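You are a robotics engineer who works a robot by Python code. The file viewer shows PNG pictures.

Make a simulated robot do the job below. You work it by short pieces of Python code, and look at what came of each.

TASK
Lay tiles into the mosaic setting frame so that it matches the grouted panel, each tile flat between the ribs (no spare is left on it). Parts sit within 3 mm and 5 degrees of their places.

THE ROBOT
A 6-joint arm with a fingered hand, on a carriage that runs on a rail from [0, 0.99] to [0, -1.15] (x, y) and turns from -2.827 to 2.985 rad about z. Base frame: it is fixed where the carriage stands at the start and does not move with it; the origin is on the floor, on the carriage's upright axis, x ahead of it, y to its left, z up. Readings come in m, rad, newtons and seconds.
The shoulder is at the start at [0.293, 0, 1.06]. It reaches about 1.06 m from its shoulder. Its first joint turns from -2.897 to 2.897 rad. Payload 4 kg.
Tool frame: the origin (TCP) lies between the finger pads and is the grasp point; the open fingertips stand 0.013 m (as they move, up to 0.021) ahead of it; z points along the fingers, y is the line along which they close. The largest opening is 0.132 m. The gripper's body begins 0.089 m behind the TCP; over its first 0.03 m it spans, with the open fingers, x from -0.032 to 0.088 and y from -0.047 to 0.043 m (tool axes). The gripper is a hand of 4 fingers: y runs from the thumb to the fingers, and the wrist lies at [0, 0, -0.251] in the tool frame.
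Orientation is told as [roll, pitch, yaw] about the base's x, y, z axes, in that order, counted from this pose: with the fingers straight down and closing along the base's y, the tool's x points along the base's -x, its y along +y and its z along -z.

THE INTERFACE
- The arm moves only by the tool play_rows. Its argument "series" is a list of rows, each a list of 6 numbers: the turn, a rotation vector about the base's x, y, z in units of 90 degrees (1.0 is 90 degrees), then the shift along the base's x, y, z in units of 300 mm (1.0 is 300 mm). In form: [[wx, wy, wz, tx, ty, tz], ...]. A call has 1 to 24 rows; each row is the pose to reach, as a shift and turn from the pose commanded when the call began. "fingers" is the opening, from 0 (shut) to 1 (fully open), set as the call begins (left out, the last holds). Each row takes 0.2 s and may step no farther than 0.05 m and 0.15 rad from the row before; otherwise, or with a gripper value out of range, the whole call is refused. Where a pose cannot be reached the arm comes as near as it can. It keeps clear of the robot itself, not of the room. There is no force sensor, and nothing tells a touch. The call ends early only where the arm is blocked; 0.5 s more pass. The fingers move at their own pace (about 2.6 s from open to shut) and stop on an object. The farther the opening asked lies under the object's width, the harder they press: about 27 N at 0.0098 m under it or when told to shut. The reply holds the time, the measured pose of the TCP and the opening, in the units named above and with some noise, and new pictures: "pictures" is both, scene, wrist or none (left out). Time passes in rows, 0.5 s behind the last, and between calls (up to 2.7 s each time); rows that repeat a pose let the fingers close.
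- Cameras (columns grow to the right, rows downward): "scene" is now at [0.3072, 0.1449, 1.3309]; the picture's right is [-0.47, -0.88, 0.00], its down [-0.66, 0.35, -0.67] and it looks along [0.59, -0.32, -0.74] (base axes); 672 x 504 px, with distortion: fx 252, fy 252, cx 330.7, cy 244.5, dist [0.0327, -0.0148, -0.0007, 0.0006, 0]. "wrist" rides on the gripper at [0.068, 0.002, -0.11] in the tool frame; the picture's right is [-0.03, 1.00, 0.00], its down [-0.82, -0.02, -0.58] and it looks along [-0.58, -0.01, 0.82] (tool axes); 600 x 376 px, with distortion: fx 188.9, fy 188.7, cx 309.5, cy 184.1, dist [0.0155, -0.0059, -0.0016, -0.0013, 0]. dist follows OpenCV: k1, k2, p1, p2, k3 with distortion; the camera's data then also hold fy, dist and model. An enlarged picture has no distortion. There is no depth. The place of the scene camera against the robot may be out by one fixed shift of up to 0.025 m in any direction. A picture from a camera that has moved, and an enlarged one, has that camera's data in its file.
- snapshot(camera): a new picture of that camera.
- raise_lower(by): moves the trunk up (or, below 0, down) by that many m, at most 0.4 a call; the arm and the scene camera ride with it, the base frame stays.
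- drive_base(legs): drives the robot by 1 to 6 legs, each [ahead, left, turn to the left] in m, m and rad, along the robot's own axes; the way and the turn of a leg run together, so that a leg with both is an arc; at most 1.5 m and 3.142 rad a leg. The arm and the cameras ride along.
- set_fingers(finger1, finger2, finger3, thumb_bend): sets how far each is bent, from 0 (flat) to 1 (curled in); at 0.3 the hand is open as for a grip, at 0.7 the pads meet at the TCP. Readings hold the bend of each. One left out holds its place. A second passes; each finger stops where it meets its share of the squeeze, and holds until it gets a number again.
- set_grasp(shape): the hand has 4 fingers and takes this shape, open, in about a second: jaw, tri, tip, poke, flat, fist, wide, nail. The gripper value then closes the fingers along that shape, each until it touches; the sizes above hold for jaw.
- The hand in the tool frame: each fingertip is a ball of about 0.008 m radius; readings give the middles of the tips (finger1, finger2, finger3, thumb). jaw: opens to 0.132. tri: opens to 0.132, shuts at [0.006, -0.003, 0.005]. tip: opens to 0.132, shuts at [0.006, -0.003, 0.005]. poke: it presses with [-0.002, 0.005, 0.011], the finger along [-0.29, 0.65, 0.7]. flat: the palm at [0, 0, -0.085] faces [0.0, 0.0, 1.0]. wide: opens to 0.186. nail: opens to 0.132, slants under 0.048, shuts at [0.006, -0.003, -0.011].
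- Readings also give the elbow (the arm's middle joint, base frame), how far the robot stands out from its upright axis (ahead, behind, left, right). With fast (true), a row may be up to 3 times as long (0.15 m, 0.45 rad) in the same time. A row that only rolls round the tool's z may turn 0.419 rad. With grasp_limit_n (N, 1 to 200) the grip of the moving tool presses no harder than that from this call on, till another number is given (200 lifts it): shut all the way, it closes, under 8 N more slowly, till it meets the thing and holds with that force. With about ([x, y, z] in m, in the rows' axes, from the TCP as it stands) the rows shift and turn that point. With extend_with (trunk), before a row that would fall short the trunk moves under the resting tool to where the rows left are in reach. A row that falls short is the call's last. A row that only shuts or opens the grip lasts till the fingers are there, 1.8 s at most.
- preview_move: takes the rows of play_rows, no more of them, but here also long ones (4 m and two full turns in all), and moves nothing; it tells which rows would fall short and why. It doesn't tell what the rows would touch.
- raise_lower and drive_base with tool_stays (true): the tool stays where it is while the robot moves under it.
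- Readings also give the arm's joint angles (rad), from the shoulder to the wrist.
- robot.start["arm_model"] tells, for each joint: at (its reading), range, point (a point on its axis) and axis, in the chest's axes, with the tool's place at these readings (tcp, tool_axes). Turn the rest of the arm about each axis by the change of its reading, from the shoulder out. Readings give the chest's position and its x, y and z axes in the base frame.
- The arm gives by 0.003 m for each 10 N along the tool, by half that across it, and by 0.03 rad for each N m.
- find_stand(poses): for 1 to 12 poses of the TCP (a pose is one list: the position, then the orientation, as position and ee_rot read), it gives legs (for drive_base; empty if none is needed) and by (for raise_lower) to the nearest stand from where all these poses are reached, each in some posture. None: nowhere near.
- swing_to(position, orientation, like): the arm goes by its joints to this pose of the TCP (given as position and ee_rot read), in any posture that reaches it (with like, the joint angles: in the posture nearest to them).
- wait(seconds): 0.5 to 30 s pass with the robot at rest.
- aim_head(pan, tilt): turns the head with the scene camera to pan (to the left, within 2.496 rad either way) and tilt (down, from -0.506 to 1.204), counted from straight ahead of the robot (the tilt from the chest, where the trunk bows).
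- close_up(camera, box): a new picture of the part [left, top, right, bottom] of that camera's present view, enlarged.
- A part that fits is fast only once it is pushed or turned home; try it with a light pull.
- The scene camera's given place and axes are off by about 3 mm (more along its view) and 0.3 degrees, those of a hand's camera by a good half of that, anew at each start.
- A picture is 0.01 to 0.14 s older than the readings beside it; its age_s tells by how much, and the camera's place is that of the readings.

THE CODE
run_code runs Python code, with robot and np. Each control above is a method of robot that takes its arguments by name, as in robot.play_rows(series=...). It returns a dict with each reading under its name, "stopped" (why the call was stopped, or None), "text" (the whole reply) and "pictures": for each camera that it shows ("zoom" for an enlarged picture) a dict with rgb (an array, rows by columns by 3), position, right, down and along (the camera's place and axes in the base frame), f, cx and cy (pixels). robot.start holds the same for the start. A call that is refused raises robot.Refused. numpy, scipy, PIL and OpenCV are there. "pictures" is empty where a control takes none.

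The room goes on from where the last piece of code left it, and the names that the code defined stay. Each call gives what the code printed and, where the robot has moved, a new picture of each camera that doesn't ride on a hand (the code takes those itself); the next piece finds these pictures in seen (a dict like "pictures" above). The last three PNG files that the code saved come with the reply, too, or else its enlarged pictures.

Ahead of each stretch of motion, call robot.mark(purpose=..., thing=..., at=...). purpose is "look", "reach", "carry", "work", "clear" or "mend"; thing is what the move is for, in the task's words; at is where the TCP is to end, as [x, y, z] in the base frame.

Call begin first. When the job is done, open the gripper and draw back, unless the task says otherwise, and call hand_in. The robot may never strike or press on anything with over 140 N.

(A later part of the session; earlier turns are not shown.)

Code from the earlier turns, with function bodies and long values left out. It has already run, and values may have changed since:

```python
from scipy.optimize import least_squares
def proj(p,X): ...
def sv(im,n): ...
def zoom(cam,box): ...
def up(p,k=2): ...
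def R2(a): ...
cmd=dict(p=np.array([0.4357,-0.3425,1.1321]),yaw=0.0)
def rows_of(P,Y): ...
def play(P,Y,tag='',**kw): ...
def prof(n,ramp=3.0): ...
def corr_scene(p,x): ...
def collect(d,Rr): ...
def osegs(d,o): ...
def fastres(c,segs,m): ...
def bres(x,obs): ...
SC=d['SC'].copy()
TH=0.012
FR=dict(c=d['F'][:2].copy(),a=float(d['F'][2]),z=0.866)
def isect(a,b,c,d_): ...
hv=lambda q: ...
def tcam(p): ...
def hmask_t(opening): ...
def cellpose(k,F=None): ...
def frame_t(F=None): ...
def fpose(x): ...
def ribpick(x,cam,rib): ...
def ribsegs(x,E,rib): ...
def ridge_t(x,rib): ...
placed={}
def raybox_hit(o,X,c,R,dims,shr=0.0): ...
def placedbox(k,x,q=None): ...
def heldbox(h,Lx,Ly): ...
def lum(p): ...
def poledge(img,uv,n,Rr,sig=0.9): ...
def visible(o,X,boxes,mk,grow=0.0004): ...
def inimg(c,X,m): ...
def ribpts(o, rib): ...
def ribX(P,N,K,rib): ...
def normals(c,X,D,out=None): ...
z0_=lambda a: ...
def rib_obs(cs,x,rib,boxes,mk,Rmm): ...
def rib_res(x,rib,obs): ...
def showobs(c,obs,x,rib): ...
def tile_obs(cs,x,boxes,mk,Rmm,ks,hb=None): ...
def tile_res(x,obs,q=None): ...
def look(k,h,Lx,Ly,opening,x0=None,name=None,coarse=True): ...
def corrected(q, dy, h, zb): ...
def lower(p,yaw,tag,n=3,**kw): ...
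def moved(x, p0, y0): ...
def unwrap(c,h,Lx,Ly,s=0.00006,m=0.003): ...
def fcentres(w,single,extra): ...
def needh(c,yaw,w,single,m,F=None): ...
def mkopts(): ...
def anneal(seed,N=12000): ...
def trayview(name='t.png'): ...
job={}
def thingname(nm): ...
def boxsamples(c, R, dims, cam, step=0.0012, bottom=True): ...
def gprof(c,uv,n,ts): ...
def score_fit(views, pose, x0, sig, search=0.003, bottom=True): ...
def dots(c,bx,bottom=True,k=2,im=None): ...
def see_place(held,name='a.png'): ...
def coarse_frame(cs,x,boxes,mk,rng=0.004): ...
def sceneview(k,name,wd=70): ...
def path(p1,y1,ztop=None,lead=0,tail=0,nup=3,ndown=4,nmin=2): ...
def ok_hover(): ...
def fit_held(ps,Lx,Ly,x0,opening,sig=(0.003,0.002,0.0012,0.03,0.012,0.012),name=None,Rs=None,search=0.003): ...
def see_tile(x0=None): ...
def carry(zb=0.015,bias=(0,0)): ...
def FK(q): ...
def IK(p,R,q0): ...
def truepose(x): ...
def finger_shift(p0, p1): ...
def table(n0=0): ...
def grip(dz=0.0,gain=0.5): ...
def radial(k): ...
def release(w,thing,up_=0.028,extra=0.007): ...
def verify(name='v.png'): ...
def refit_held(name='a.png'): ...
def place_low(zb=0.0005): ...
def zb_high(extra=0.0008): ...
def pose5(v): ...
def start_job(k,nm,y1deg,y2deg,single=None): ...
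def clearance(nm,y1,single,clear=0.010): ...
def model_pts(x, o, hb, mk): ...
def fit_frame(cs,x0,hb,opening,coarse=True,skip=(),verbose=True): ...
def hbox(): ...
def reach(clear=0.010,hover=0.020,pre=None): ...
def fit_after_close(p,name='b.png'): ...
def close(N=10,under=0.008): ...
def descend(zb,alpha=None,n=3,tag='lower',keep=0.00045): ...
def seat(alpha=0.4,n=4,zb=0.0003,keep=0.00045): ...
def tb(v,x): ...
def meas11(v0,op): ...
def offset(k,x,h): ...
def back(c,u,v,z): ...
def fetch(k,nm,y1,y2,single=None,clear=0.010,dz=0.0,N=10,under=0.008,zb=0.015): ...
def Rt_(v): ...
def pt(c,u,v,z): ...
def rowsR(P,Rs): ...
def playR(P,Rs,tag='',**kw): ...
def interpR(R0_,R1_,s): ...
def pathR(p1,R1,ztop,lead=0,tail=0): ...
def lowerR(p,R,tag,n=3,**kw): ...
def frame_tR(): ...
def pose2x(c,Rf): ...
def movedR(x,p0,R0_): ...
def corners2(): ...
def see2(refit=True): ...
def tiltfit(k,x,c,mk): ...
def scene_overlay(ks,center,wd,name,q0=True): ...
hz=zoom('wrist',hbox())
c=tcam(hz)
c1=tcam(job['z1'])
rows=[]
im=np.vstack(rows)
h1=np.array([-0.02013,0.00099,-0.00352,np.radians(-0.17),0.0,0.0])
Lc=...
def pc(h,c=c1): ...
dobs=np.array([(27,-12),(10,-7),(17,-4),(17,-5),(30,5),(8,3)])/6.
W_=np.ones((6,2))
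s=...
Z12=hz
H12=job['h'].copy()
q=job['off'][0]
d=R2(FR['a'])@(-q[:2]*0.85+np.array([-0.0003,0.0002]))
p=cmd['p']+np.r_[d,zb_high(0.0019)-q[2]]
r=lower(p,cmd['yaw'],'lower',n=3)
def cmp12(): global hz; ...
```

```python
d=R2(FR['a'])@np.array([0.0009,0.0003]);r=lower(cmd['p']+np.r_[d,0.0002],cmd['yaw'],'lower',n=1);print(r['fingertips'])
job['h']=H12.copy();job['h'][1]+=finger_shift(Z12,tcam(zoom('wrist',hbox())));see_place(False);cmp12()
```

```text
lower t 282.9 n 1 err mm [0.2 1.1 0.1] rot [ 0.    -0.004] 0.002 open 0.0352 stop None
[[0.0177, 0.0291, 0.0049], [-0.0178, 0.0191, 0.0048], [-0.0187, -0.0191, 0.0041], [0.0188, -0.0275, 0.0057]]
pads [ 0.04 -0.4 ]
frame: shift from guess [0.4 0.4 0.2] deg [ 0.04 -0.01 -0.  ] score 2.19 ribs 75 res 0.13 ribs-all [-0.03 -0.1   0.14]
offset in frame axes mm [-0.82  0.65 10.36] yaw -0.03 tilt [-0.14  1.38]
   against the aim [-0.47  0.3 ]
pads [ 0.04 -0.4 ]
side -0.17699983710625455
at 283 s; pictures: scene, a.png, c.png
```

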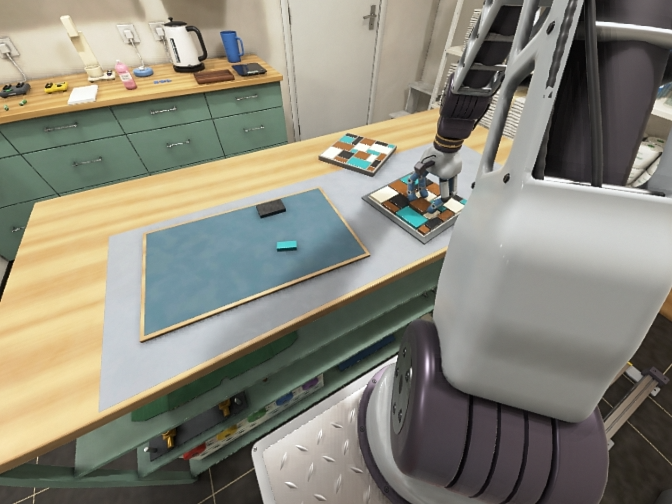

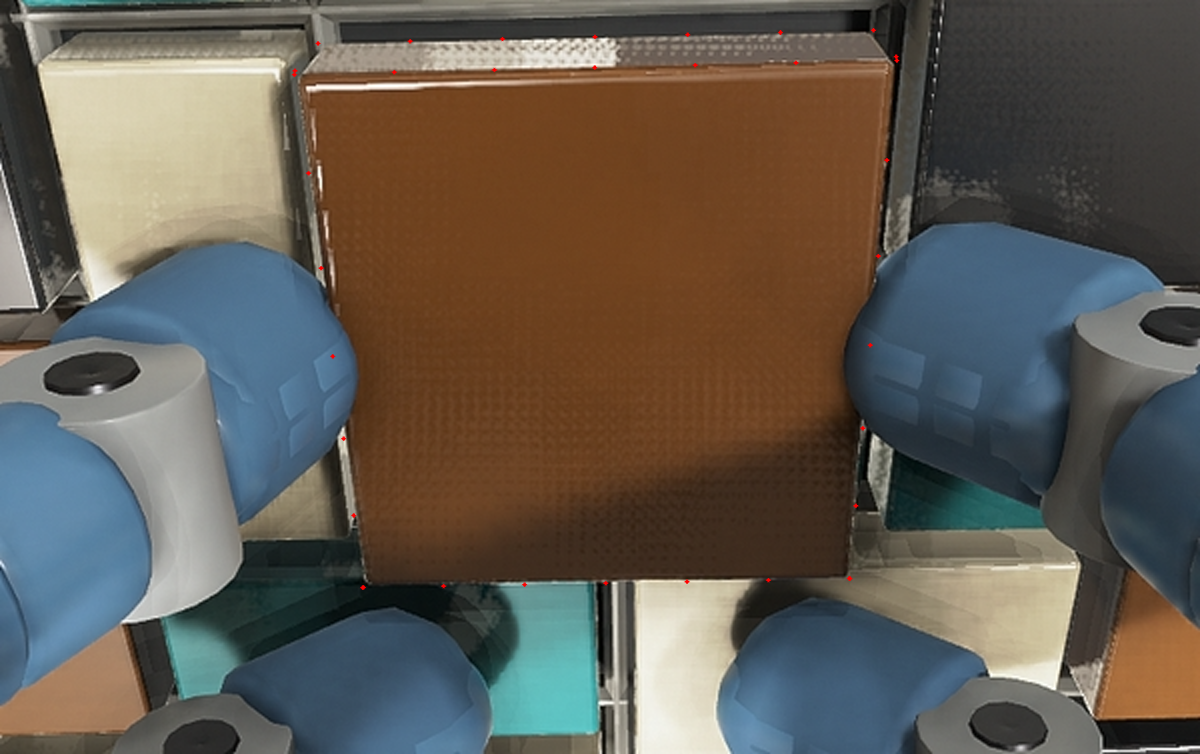

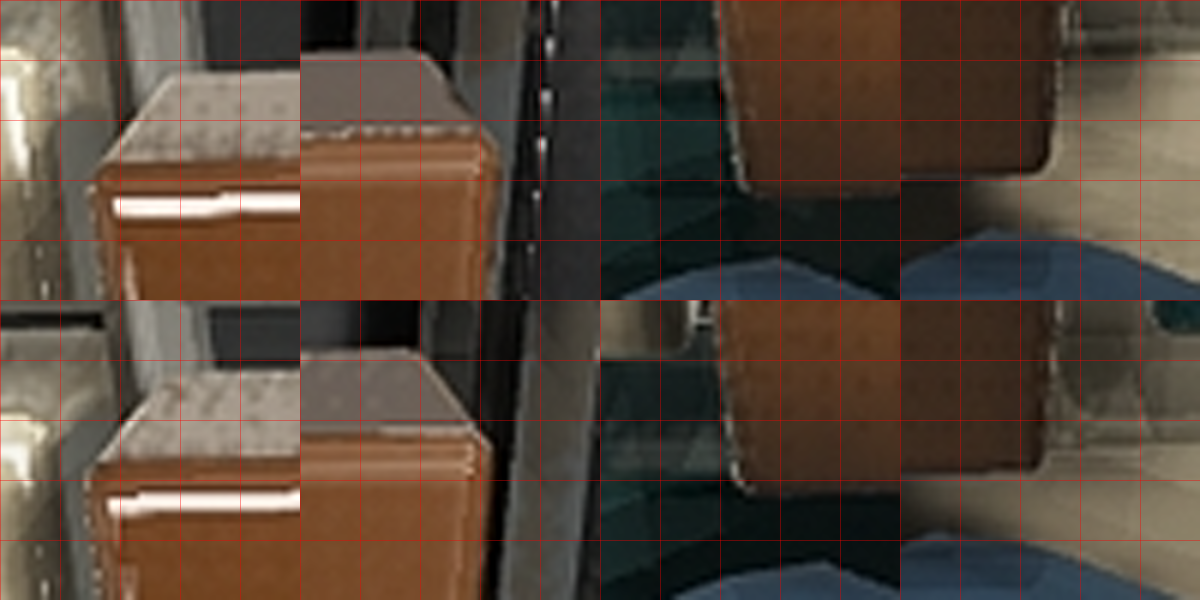

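```python
release(job['w'],job['thing'],up_=0.028);verify()
```

```text
release t 284.9 n 4 err mm [ 1.1 -0.7 -0.5] rot [ 0.    -0.004] 0.002 open 0.0532 stop None
frame: shift from guess [-0.7  0.1  0.6] deg [0.   0.05 0.06] score 2.12 ribs 73 res 0.15 ribs-all [ 0.02 -0.12 -0.51]
cell 12 tile at mm [-0.19 -0.24] deg -0.04 score 2.19
at 285 s; pictures: scene, v.png, s.png
```

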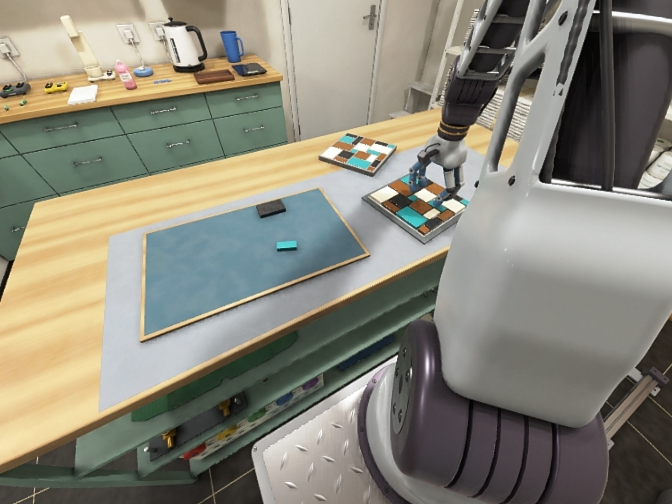

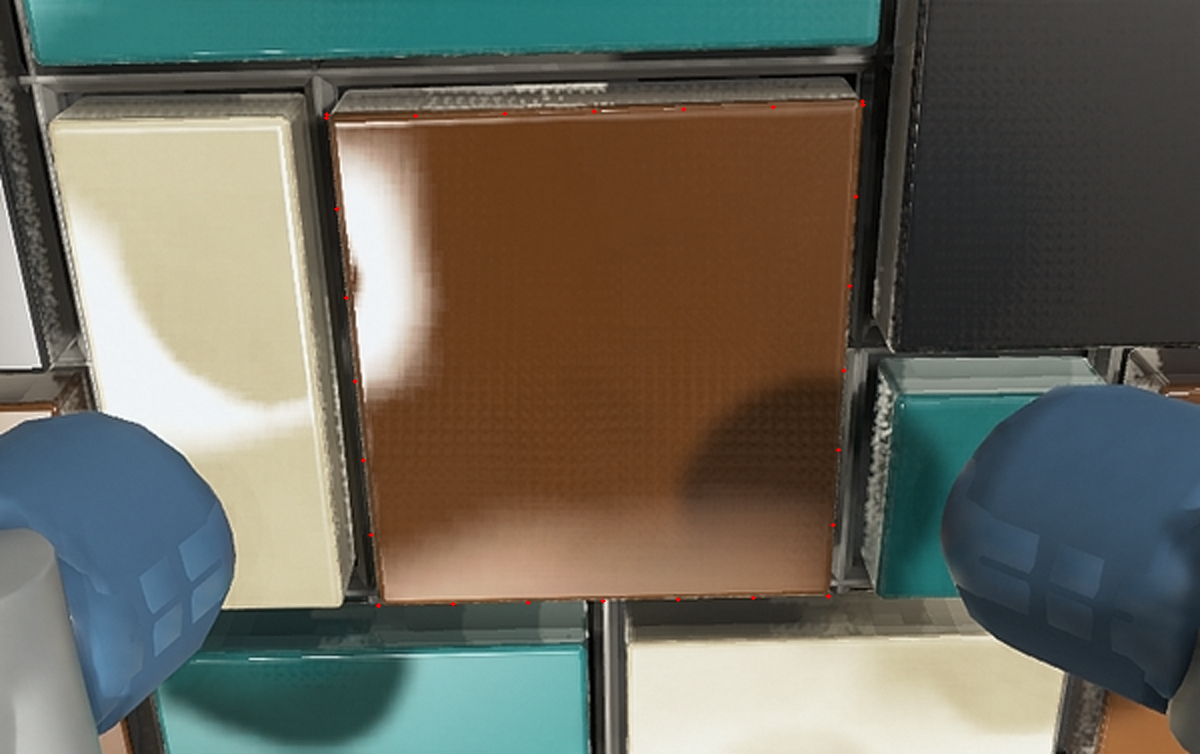

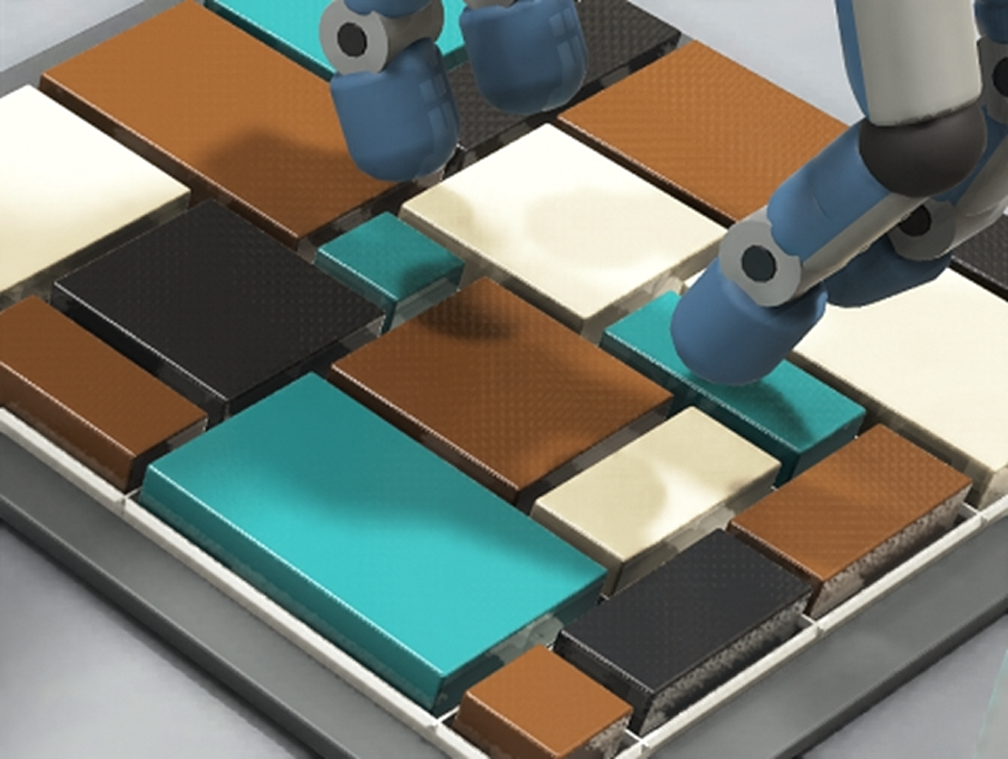

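```python
tg=np.array([0.615,-0.375,1.03]);s=prof(7,3.0);P=cmd['p']+s[:,None]*(tg-cmd['p']);P[:,:2]=cmd['p'][:2]+(s**1.5)[:,None]*(tg-cmd['p'])[:2];Y=[cmd['yaw']]*len(P)
pv=robot.preview_move(series=rows_of(P,Y));print(pv['text'])
if pv['text'].startswith('every row'):
    robot.mark(purpose='clear',thing='mosaic setting frame',at=[float(a) for a in tg])
    r=play(P,Y,'clear',fingers=1.0)
    zf=scene_overlay(placed,FR['c'],125,'s.png')
    zp=corr_scene(zoom('scene',[312,118,404,187]),SC);sv(up(zp,2),'p.png')
    w=robot.snapshot(camera='wrist')['pictures']['wrist'];sv(up(w,2),'w.png')
```

```text
every row is in reach
fingertips at the last pose, as now bent (base frame): [[0.648, -0.352, 1.025], [0.652, -0.387, 1.024], [0.585, -0.398, 1.025], [0.579, -0.363, 1.025]]
clear t 286.8 n 7 err mm [0.7 0.1 0. ] rot [ 0.    -0.004] 0.002 open 0.1322 stop None
at 287 s; pictures: scene, s.png, p.png, w.png
```

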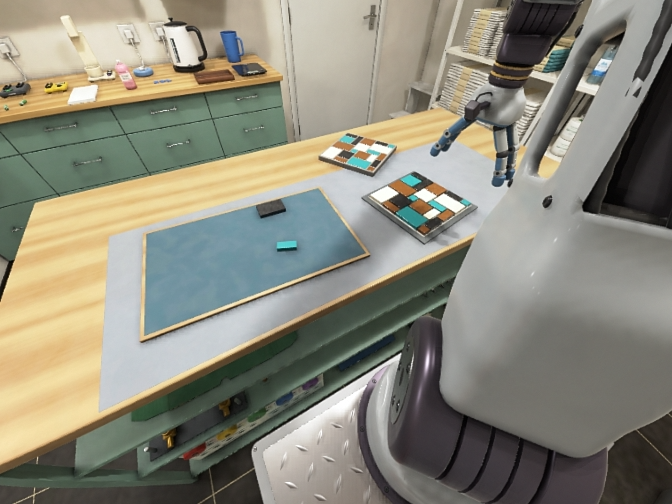

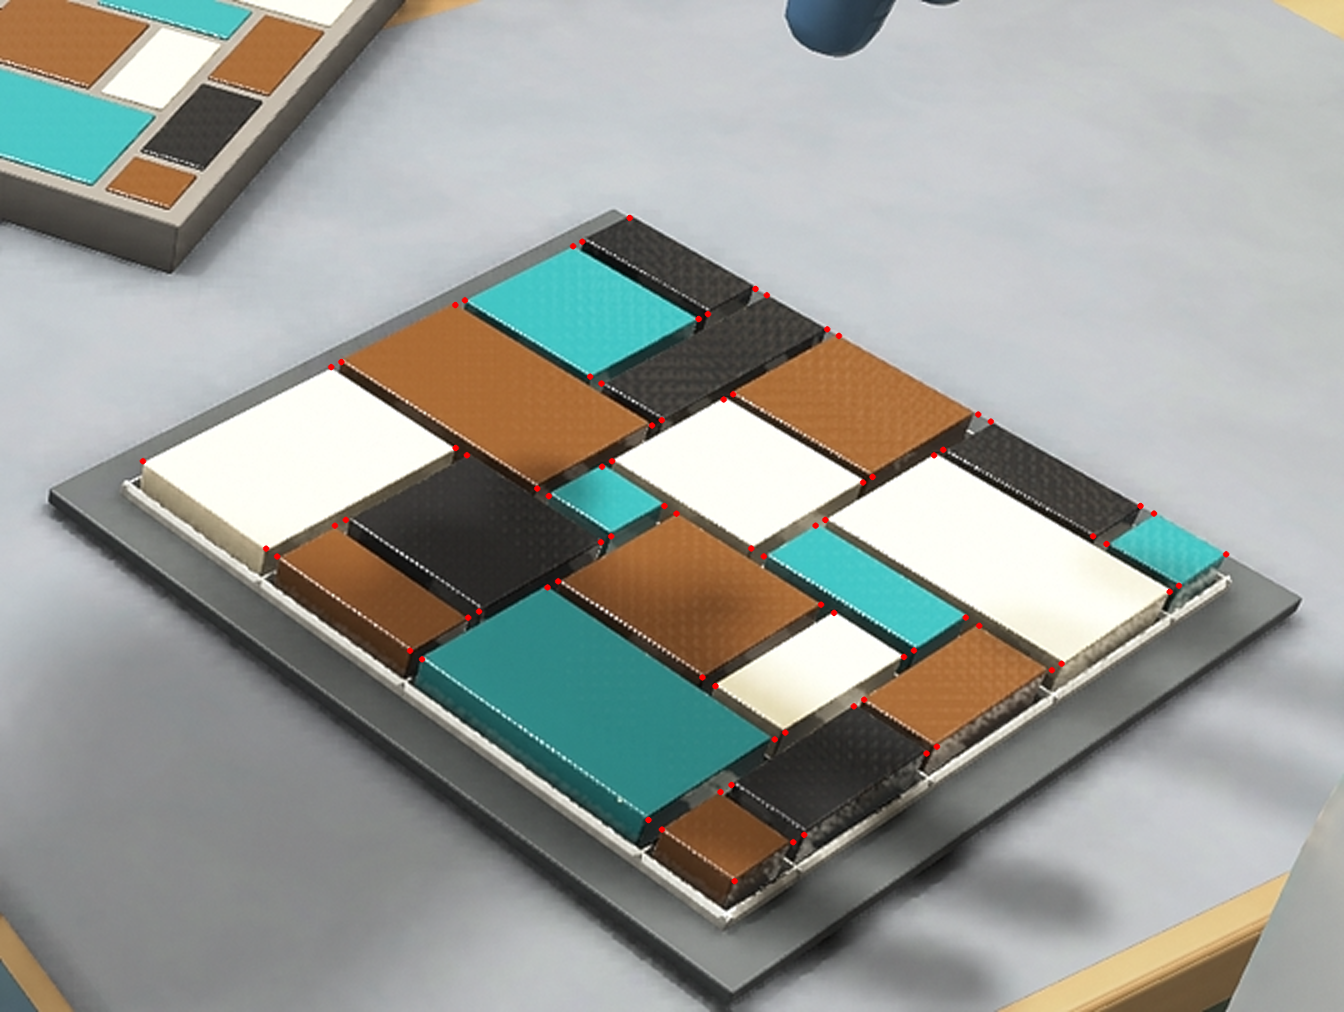

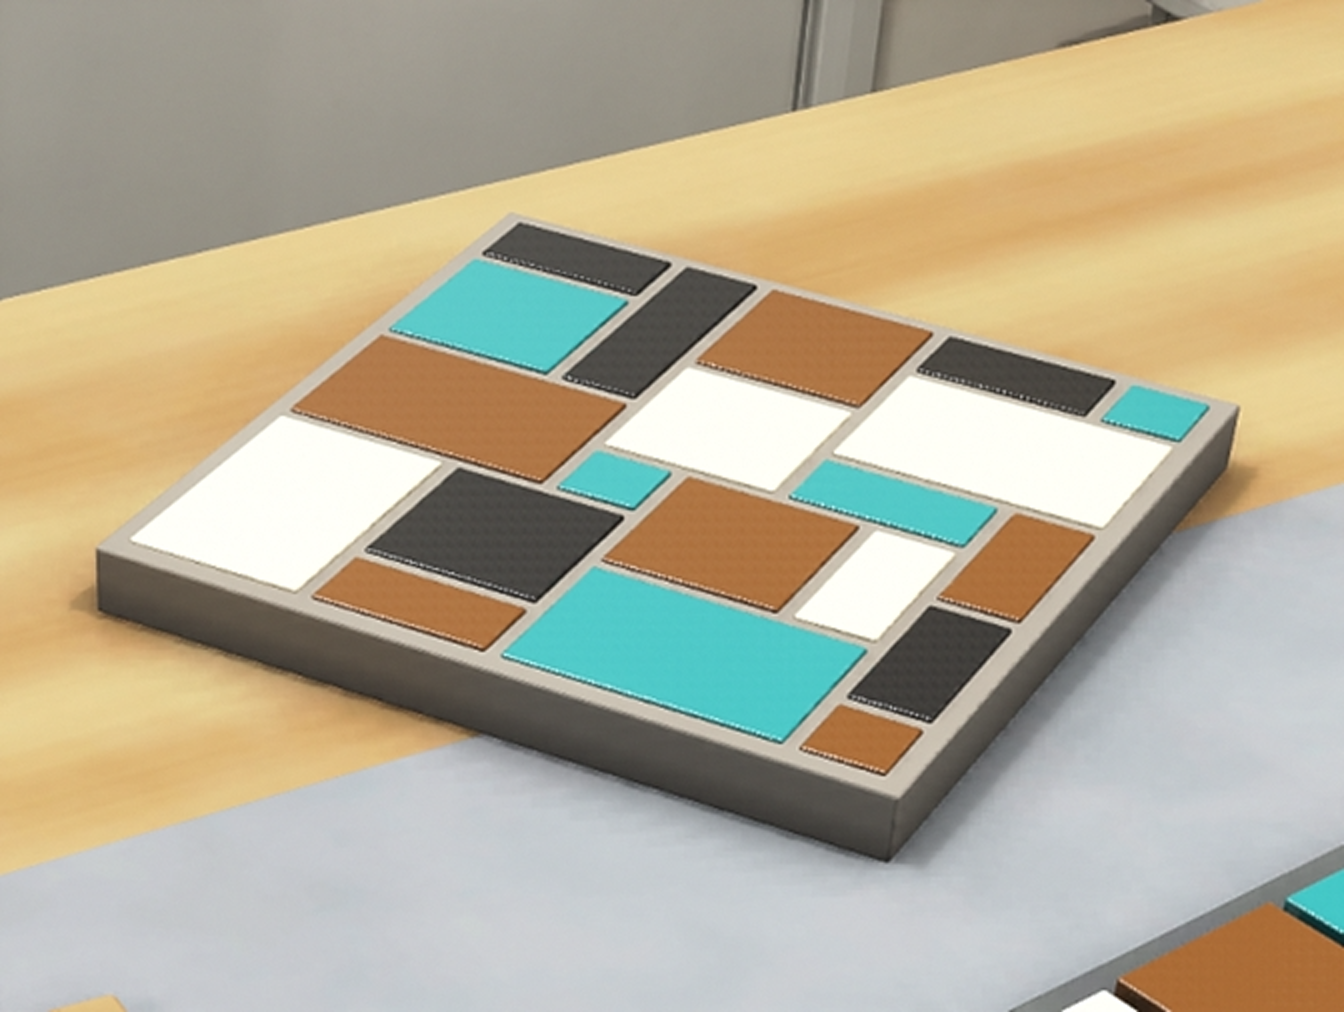

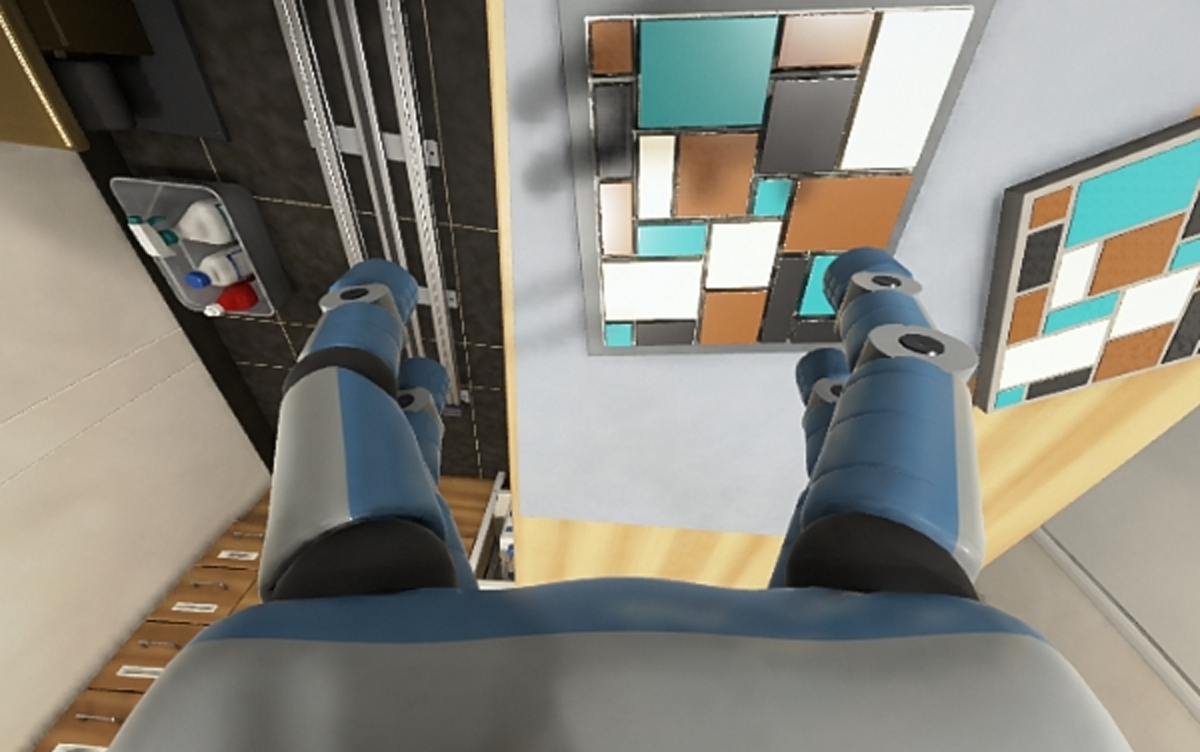

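```python
for nm,o in (('a.png',(0.045,0.04)),('b.png',(0.02,-0.055)),('c.png',(-0.06,0.0))):
    scene_overlay(placed,FR['c']+R2(FR['a'])@np.array(o),78,nm)
```

```text
at 287 s; pictures: a.png, b.png, c.png
```

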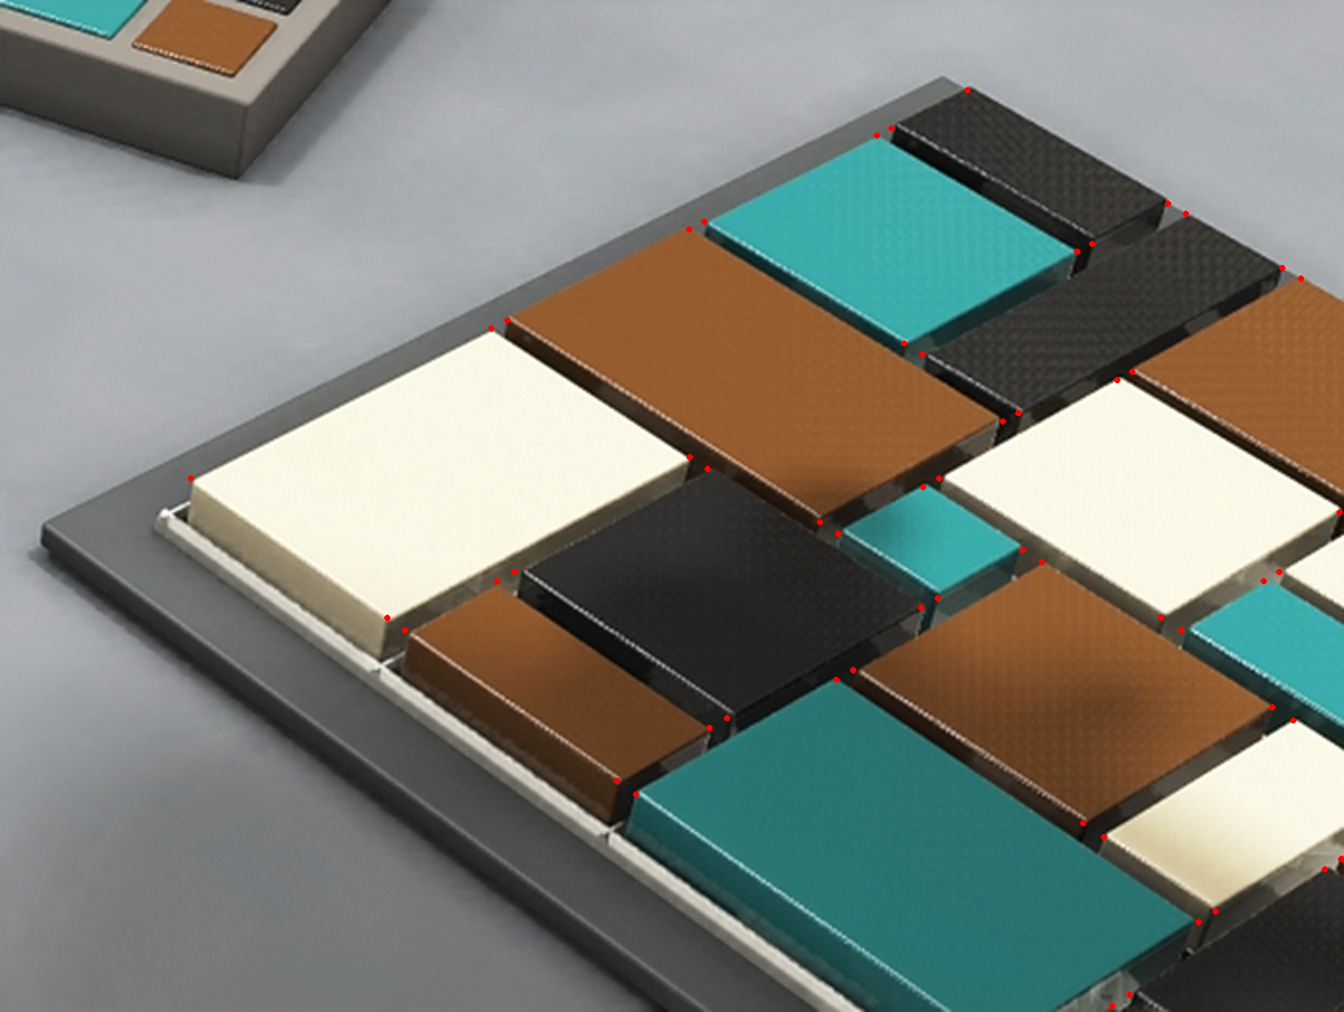

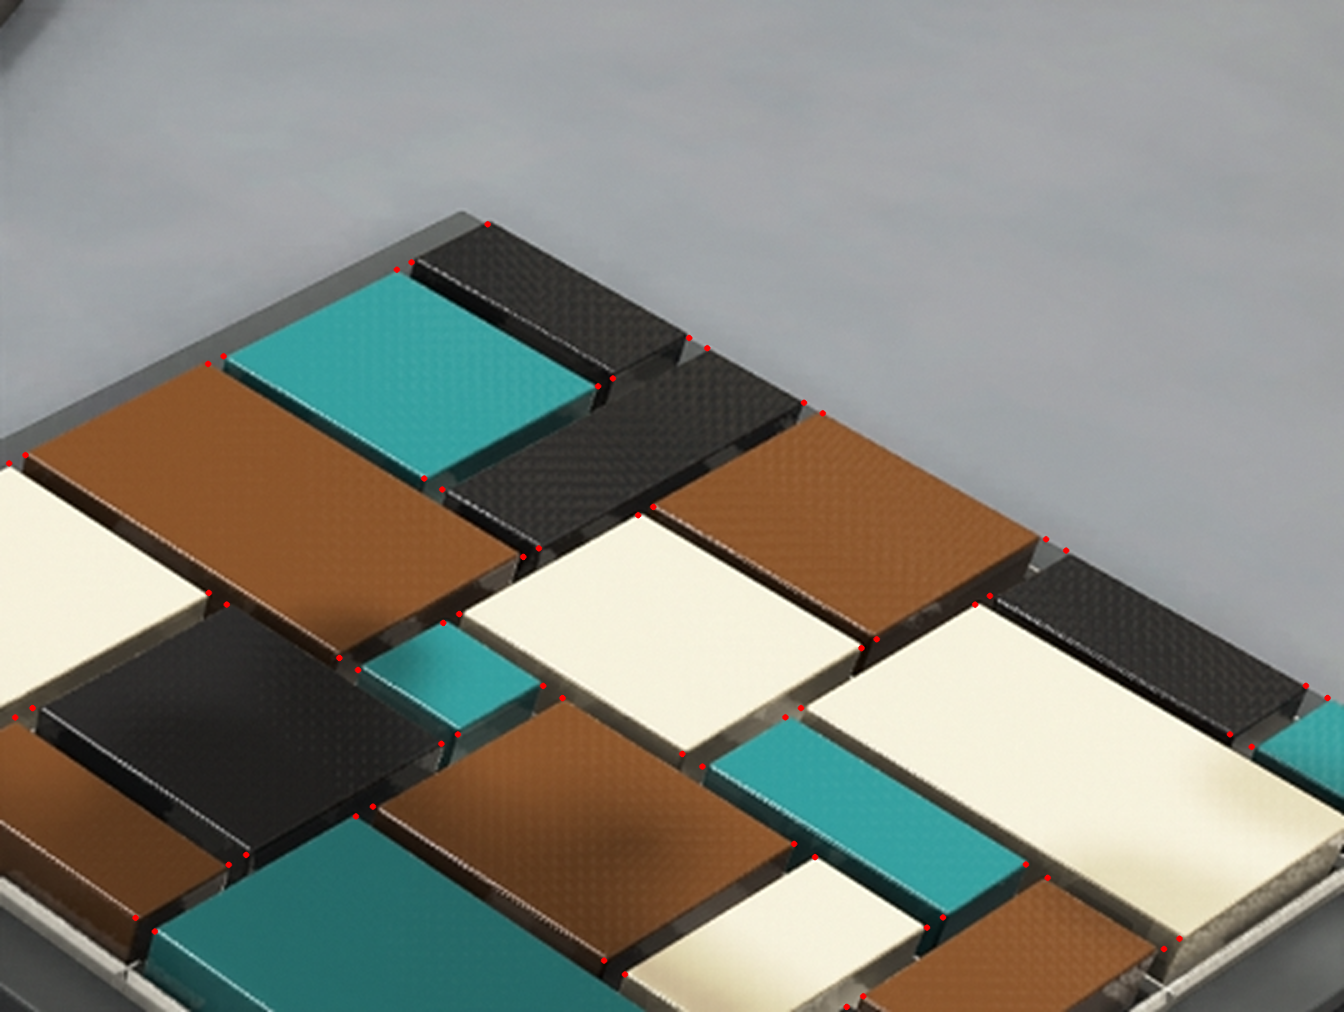

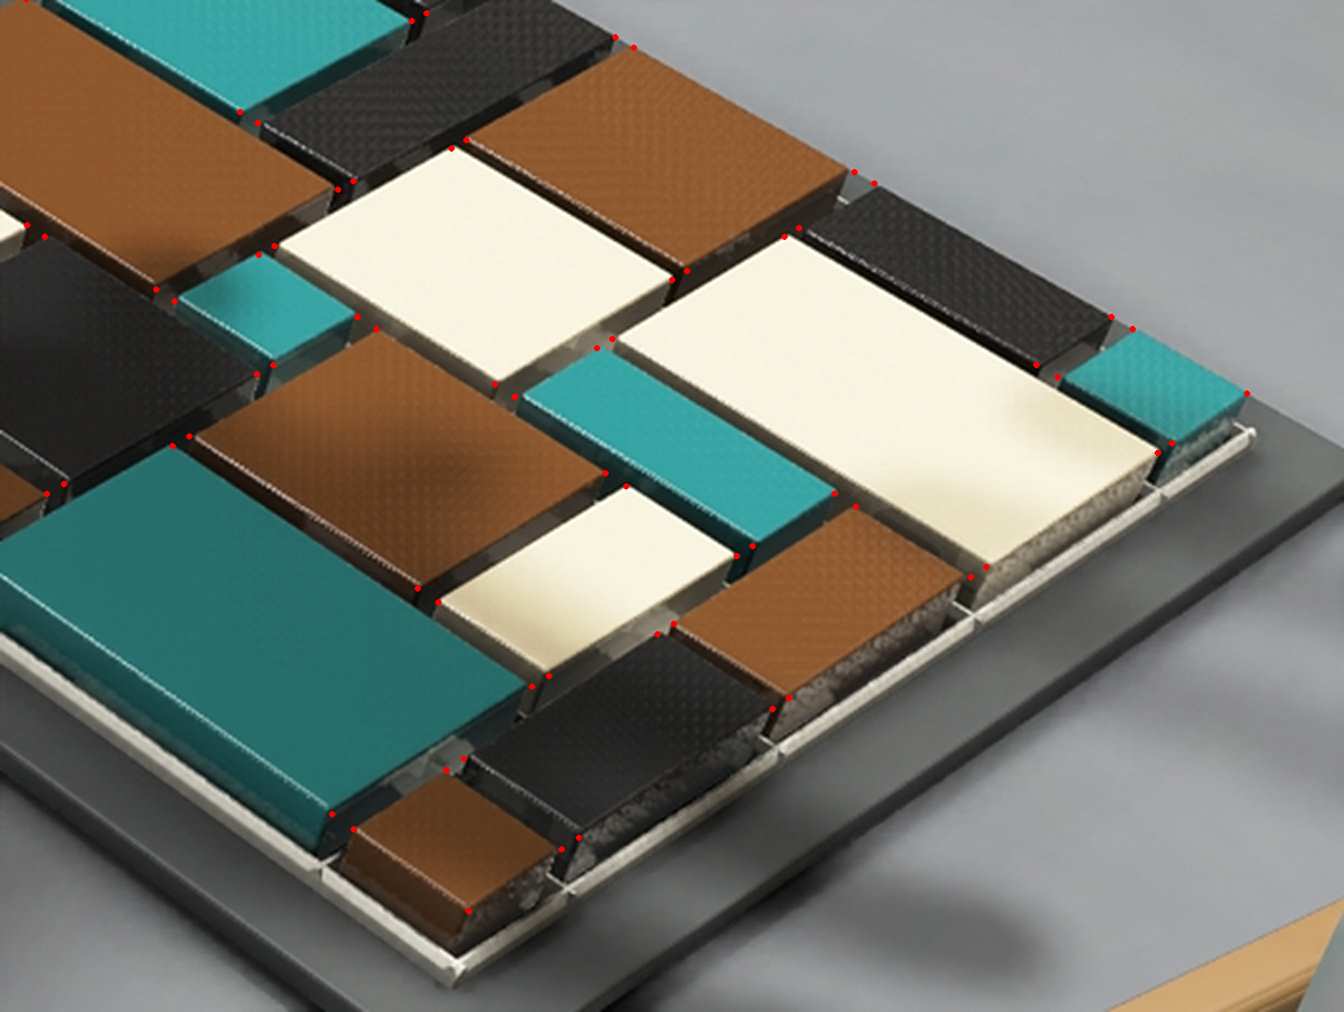

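Request:
hand_in()

```text
Handed in.
```

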